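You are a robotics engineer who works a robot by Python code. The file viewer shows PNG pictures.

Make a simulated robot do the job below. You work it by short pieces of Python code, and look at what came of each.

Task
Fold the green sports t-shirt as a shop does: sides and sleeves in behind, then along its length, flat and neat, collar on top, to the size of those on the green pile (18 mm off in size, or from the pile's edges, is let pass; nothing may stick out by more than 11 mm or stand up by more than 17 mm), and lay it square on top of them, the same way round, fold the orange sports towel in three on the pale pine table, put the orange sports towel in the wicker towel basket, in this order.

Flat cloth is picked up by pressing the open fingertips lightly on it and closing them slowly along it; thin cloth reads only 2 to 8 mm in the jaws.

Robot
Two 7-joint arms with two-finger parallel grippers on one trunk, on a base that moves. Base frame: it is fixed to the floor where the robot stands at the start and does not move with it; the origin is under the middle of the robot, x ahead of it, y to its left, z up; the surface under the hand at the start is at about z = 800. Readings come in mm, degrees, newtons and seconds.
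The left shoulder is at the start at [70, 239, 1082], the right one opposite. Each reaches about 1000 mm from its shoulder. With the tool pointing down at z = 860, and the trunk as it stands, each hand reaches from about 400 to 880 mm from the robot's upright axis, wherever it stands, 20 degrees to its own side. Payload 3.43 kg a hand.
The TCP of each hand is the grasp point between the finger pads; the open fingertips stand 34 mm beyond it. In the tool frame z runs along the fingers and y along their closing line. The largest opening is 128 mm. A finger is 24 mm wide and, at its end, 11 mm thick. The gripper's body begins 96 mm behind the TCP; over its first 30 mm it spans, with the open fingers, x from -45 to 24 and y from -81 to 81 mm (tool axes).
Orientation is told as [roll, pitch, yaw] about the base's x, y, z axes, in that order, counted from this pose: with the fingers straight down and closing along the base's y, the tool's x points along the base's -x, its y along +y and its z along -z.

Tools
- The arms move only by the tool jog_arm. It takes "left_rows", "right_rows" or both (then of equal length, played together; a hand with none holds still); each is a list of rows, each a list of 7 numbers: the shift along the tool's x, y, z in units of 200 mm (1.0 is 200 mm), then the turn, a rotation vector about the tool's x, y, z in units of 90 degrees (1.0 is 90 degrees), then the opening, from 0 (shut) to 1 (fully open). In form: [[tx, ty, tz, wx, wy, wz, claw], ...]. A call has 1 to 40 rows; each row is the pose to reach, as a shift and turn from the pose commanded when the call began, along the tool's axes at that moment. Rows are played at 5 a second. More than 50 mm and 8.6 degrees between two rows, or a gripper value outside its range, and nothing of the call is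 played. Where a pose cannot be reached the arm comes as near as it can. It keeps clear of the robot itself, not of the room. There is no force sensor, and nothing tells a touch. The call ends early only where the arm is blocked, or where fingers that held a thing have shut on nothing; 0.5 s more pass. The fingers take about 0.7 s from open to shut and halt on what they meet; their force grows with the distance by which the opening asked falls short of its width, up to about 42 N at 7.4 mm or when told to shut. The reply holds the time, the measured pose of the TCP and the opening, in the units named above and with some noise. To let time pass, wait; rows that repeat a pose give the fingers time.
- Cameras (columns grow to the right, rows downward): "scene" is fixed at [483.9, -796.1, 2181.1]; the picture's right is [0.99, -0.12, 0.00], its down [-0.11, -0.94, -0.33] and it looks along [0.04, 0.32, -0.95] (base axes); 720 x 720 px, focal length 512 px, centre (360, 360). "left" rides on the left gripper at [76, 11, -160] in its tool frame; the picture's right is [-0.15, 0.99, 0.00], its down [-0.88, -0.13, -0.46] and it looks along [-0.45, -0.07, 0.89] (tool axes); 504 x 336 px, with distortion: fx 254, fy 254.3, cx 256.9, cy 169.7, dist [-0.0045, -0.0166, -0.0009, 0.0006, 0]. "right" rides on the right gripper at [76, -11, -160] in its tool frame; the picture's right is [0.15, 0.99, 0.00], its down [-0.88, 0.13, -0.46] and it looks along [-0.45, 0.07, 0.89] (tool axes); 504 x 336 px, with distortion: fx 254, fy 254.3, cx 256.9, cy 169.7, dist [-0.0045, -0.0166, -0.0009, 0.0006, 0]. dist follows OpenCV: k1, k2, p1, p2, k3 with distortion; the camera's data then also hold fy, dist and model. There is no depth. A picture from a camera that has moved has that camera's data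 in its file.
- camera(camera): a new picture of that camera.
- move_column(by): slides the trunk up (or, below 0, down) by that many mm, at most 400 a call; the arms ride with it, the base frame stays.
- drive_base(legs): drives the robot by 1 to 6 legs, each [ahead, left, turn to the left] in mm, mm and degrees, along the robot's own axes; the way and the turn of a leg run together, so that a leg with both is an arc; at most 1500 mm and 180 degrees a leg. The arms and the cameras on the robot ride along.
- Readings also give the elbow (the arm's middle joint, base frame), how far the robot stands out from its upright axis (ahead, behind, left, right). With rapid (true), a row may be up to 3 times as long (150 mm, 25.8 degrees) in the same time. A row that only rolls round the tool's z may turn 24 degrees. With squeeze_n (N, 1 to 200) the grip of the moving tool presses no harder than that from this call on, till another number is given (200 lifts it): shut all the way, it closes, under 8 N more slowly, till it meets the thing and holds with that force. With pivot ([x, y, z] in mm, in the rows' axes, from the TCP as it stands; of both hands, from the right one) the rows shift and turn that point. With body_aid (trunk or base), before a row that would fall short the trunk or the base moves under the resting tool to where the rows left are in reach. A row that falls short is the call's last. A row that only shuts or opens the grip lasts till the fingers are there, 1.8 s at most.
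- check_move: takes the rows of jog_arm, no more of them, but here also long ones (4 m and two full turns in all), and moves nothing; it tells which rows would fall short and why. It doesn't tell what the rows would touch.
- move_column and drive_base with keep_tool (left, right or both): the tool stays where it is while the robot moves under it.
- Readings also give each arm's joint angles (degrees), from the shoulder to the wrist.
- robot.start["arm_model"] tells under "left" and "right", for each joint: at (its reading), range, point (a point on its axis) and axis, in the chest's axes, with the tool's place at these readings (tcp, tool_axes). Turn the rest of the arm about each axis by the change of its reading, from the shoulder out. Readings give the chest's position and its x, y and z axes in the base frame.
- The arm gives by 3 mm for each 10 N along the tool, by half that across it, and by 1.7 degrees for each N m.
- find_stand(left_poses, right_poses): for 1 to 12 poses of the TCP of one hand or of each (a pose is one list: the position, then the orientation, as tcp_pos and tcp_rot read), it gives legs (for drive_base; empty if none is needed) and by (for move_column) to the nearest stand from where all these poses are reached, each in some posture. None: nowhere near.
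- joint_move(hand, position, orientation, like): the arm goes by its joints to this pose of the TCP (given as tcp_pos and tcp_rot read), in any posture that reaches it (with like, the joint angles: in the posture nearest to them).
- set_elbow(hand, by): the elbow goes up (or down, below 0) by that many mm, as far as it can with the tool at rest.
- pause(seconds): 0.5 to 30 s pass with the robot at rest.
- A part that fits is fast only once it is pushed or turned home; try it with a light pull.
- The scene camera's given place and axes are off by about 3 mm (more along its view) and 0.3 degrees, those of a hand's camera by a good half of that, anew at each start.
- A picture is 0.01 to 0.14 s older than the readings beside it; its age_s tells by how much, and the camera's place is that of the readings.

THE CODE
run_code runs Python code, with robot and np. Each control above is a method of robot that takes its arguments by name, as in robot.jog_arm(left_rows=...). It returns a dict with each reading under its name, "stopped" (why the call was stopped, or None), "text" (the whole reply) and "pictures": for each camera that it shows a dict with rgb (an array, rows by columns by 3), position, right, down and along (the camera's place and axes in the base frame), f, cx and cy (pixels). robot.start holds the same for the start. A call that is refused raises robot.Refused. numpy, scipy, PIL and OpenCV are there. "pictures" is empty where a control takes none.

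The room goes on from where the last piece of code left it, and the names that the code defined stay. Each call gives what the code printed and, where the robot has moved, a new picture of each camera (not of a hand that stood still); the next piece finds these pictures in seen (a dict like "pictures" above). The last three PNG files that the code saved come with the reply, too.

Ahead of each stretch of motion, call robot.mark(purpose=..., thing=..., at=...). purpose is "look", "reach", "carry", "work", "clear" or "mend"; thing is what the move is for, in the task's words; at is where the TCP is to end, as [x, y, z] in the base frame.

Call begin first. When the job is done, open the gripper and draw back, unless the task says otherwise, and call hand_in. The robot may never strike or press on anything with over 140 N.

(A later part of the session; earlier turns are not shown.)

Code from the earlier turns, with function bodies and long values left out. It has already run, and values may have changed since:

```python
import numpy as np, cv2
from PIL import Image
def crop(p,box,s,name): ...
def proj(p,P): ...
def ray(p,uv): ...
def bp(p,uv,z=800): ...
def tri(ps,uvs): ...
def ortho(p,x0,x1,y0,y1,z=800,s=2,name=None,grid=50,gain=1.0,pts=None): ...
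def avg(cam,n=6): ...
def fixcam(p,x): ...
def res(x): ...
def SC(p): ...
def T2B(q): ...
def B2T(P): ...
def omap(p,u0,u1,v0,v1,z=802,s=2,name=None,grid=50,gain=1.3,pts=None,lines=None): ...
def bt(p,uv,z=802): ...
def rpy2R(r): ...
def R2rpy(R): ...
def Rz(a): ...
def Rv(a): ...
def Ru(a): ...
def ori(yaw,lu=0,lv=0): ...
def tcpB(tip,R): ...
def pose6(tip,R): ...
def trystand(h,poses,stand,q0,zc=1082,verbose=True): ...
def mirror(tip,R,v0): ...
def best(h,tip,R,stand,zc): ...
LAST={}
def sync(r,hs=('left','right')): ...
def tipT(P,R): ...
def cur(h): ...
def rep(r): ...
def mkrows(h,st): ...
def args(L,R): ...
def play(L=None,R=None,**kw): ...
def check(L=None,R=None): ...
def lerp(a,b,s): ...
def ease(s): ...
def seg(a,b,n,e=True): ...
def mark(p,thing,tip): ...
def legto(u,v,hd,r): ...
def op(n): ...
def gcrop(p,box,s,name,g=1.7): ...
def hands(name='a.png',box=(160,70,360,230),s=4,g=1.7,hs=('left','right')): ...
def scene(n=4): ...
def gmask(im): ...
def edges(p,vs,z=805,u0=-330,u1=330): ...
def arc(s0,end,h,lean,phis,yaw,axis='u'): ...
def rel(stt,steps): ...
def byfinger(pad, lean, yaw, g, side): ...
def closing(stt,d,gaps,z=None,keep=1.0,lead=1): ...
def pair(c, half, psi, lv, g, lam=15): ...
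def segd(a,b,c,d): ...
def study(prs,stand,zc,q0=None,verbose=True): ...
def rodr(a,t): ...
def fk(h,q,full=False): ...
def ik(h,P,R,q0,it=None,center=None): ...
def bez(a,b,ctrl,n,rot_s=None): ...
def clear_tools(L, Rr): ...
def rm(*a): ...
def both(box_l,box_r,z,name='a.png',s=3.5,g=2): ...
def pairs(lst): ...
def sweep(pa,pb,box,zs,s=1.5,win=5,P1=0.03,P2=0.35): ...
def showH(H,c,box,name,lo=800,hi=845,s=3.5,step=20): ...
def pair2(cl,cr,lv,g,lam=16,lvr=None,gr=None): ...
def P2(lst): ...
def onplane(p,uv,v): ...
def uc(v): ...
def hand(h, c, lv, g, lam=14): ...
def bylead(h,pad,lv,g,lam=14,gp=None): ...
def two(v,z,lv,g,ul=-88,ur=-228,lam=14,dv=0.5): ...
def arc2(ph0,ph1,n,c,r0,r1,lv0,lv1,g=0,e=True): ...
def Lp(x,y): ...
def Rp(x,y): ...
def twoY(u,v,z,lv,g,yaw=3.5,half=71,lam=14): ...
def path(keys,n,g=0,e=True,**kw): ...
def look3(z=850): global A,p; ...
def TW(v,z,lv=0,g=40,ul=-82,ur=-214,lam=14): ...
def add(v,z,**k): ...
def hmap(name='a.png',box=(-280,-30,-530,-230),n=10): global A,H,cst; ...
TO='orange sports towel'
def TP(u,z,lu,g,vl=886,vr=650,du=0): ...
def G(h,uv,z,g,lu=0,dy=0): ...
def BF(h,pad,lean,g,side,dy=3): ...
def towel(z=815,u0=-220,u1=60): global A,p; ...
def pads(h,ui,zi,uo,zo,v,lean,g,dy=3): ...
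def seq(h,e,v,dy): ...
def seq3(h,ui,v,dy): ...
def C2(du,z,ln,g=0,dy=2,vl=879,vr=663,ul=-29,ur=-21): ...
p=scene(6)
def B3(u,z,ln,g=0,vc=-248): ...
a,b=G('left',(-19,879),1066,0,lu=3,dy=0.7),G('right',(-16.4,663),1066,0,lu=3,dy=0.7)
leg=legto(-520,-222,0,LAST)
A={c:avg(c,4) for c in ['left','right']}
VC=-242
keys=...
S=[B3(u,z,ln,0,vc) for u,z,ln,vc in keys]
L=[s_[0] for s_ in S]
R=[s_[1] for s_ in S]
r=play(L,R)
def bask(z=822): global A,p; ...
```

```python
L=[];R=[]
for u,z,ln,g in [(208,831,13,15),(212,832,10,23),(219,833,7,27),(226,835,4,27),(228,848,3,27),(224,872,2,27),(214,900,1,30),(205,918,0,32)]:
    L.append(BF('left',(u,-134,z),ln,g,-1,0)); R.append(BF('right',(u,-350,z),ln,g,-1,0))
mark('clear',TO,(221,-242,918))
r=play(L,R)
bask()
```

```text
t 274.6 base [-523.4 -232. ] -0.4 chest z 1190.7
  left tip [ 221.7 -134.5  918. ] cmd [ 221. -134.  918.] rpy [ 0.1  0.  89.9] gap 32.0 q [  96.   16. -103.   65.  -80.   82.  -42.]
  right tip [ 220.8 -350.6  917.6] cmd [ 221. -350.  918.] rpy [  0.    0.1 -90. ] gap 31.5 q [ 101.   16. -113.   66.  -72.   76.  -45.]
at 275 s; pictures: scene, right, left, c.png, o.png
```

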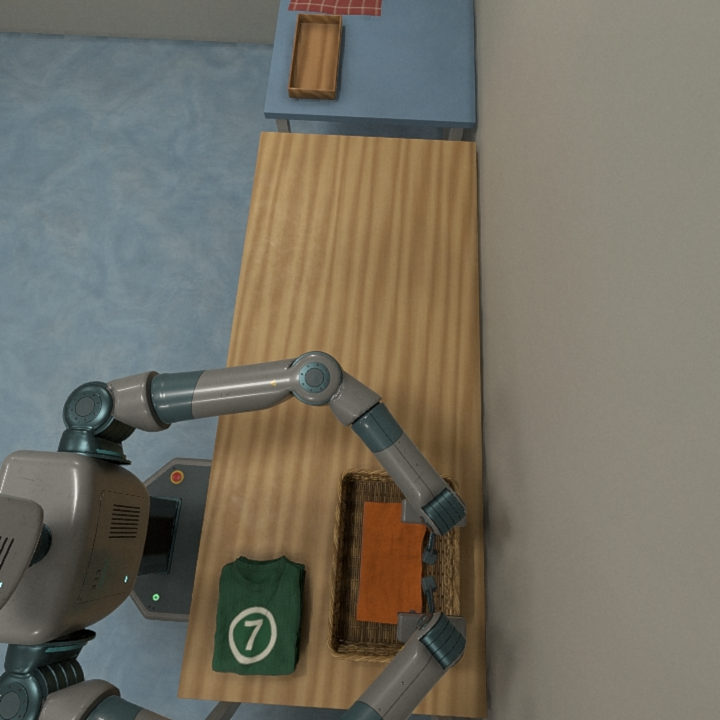

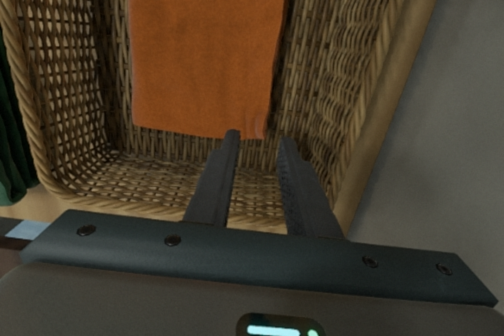

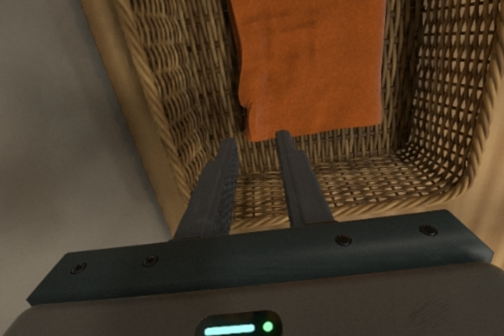

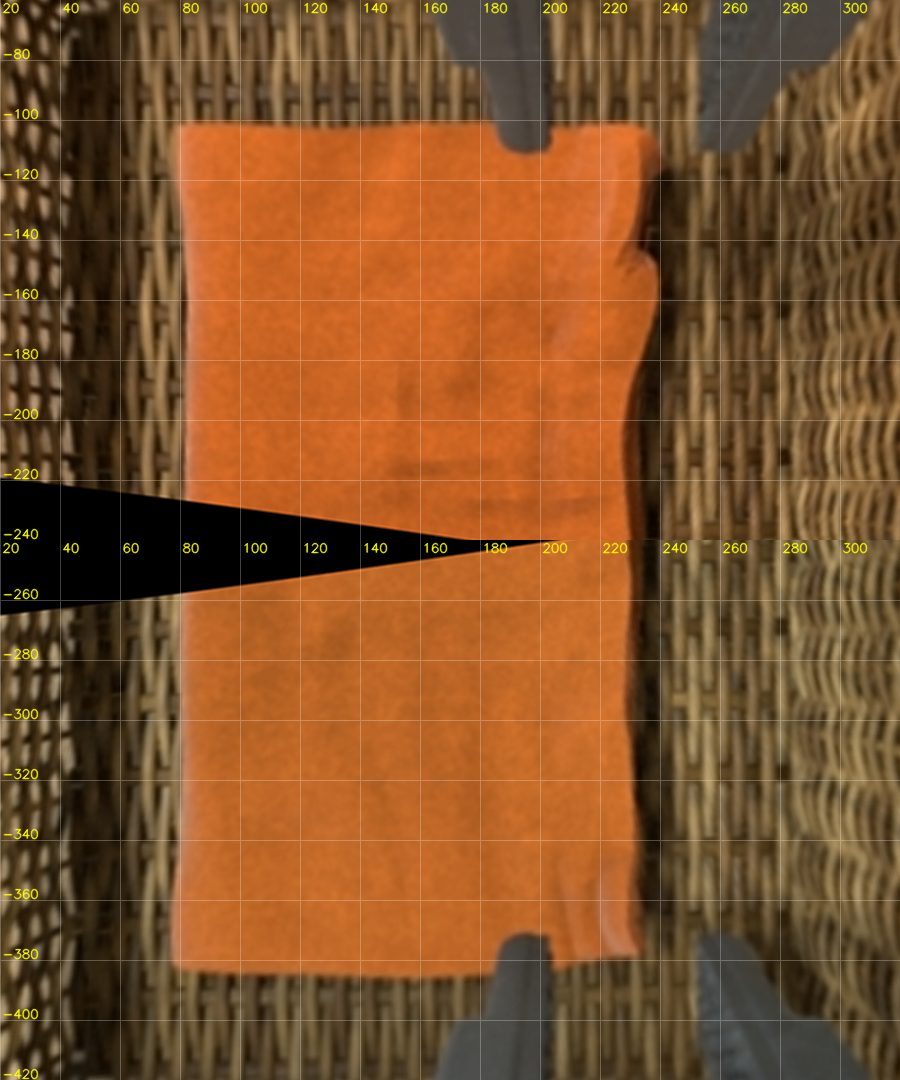

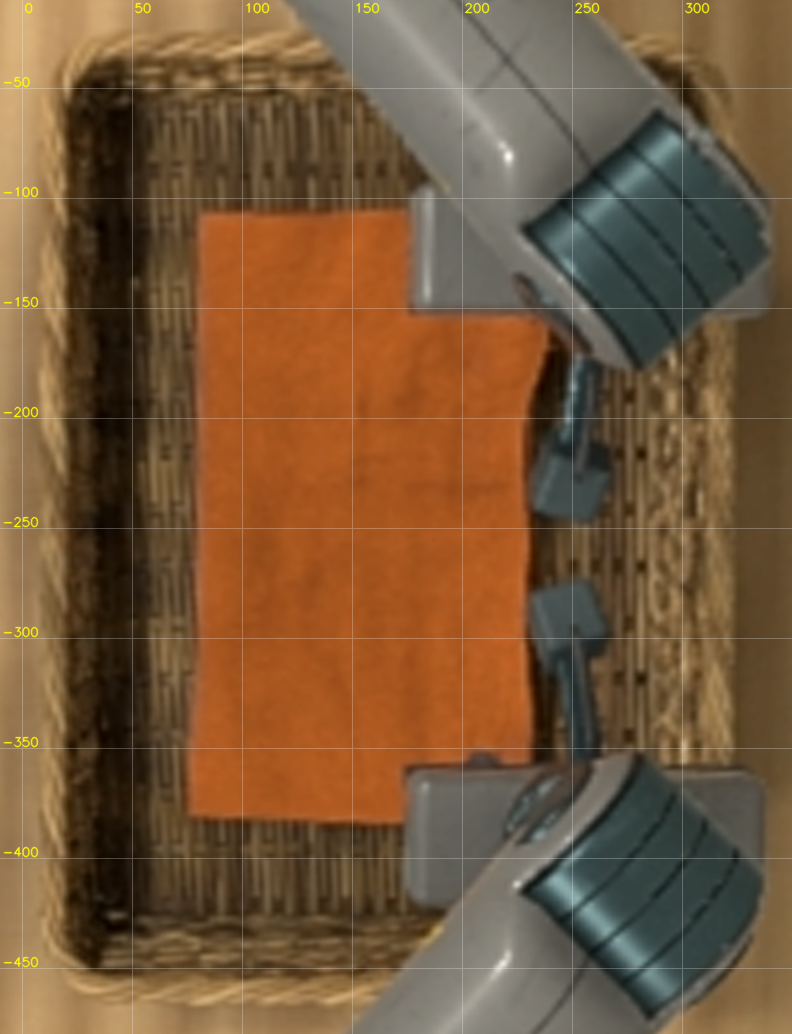

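```python
a,b=G('left',(-20,-110),1060,110),G('right',(-20,-370),1060,110)
L=bez(cur('left'),a,(190,-130,1050),9); R=bez(cur('right'),b,(190,-354,1050),9)
mark('clear',TO,(-20,-240,1060))
r=play(L,R)
A={c:avg(c,6) for c in ['left','right']}
gcrop(A['right'],(40,0,260,190),5,'r.png',2.0)
p=scene(6); gcrop(p,(170,440,500,720),3,'s.png',1.3)
```

```text
t 277.0 base [-523.4 -232. ] -0.4 chest z 1190.8
  left tip [ -19.2 -110.7 1059.5] cmd [ -20. -110. 1060.] rpy [-0.1  0.1 89.9] gap 110.0 q [114.  34. -98. 116. -70.  86.  -9.]
  right tip [ -20.  -371.2 1059.6] cmd [ -20. -370. 1060.] rpy [  0.1   0.1 -90.1] gap 109.5 q [ 123.   34. -109.  117.  -66.   78.  -14.]
at 277 s; pictures: scene, right, left, r.png, s.png
```

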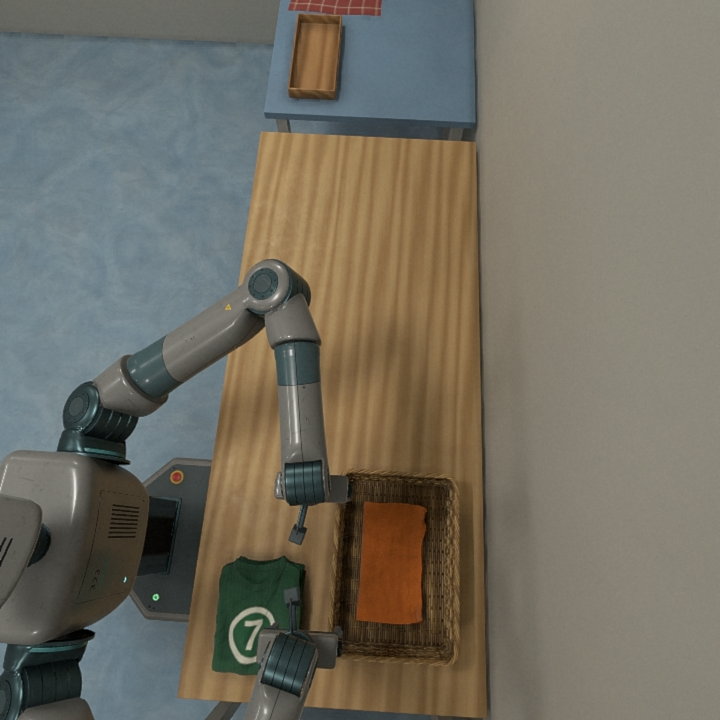

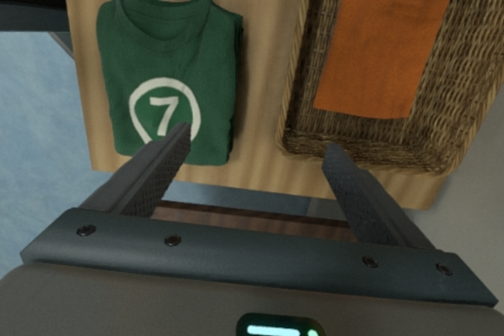

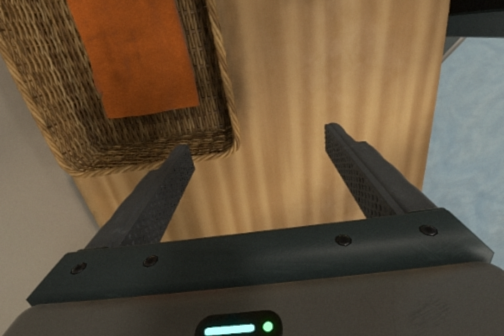

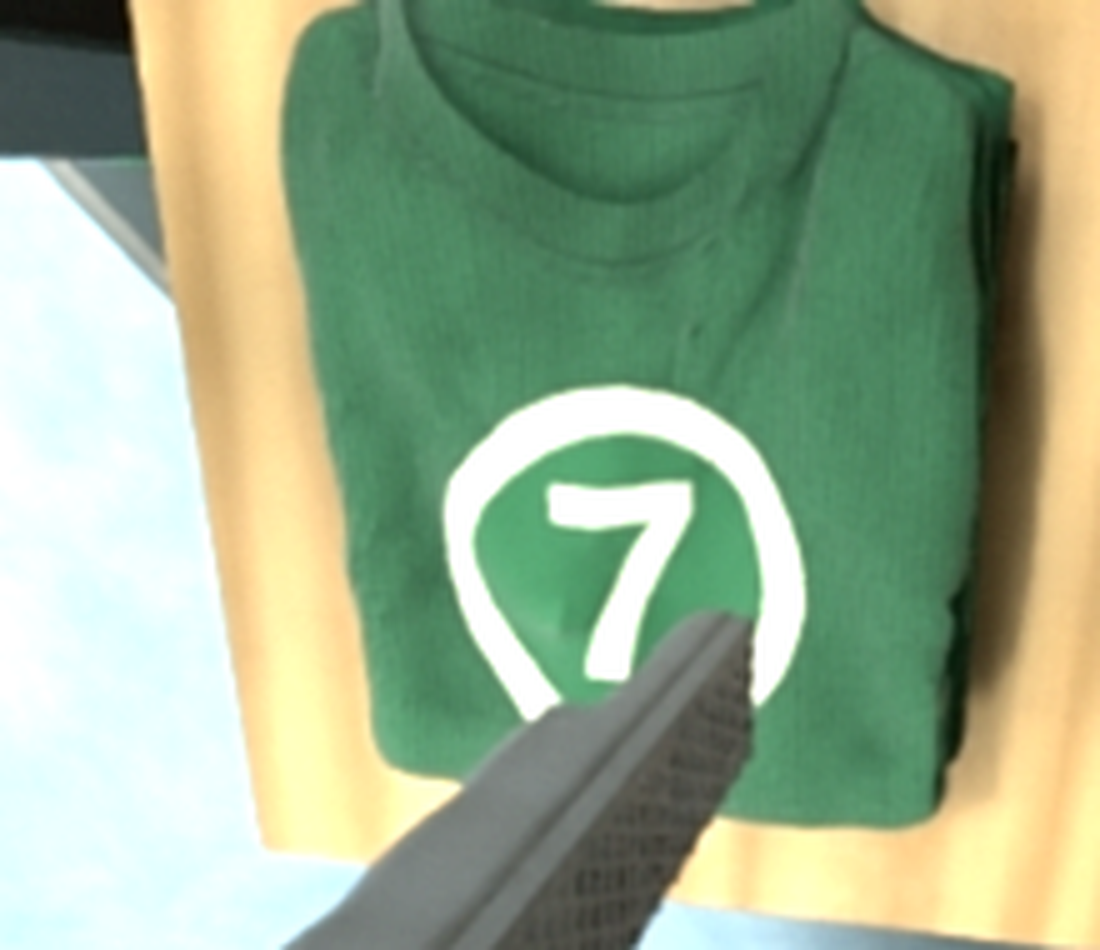

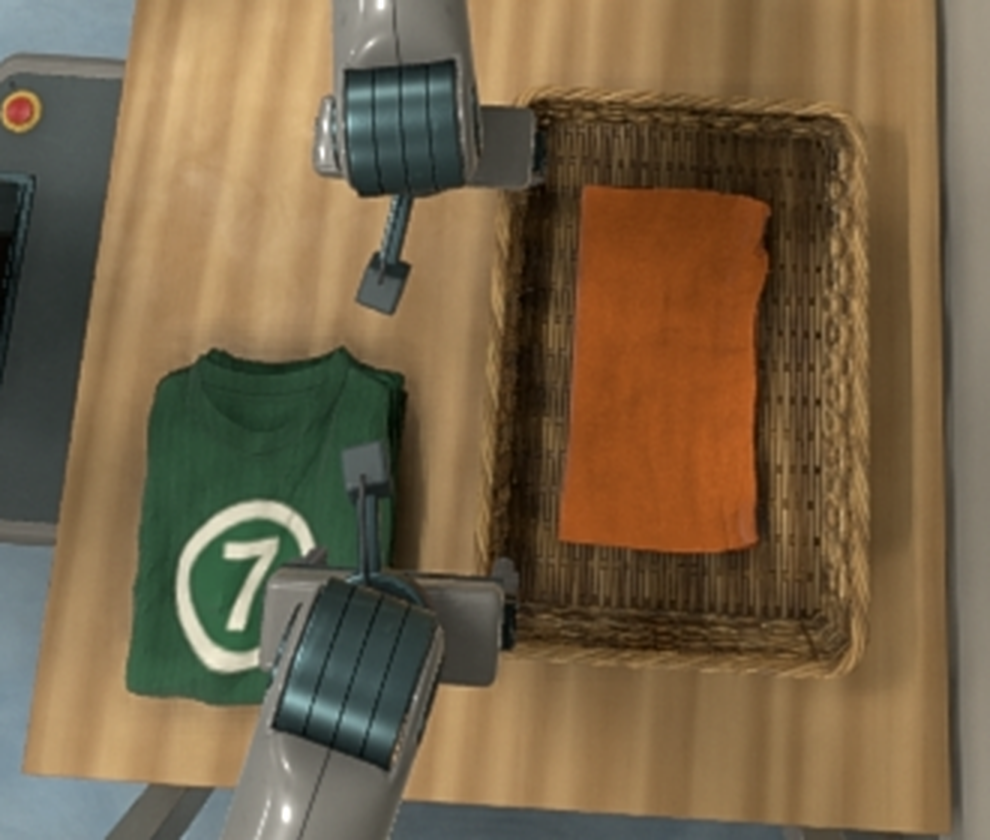

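Request:
hand_in()

```text
Handed in.
```

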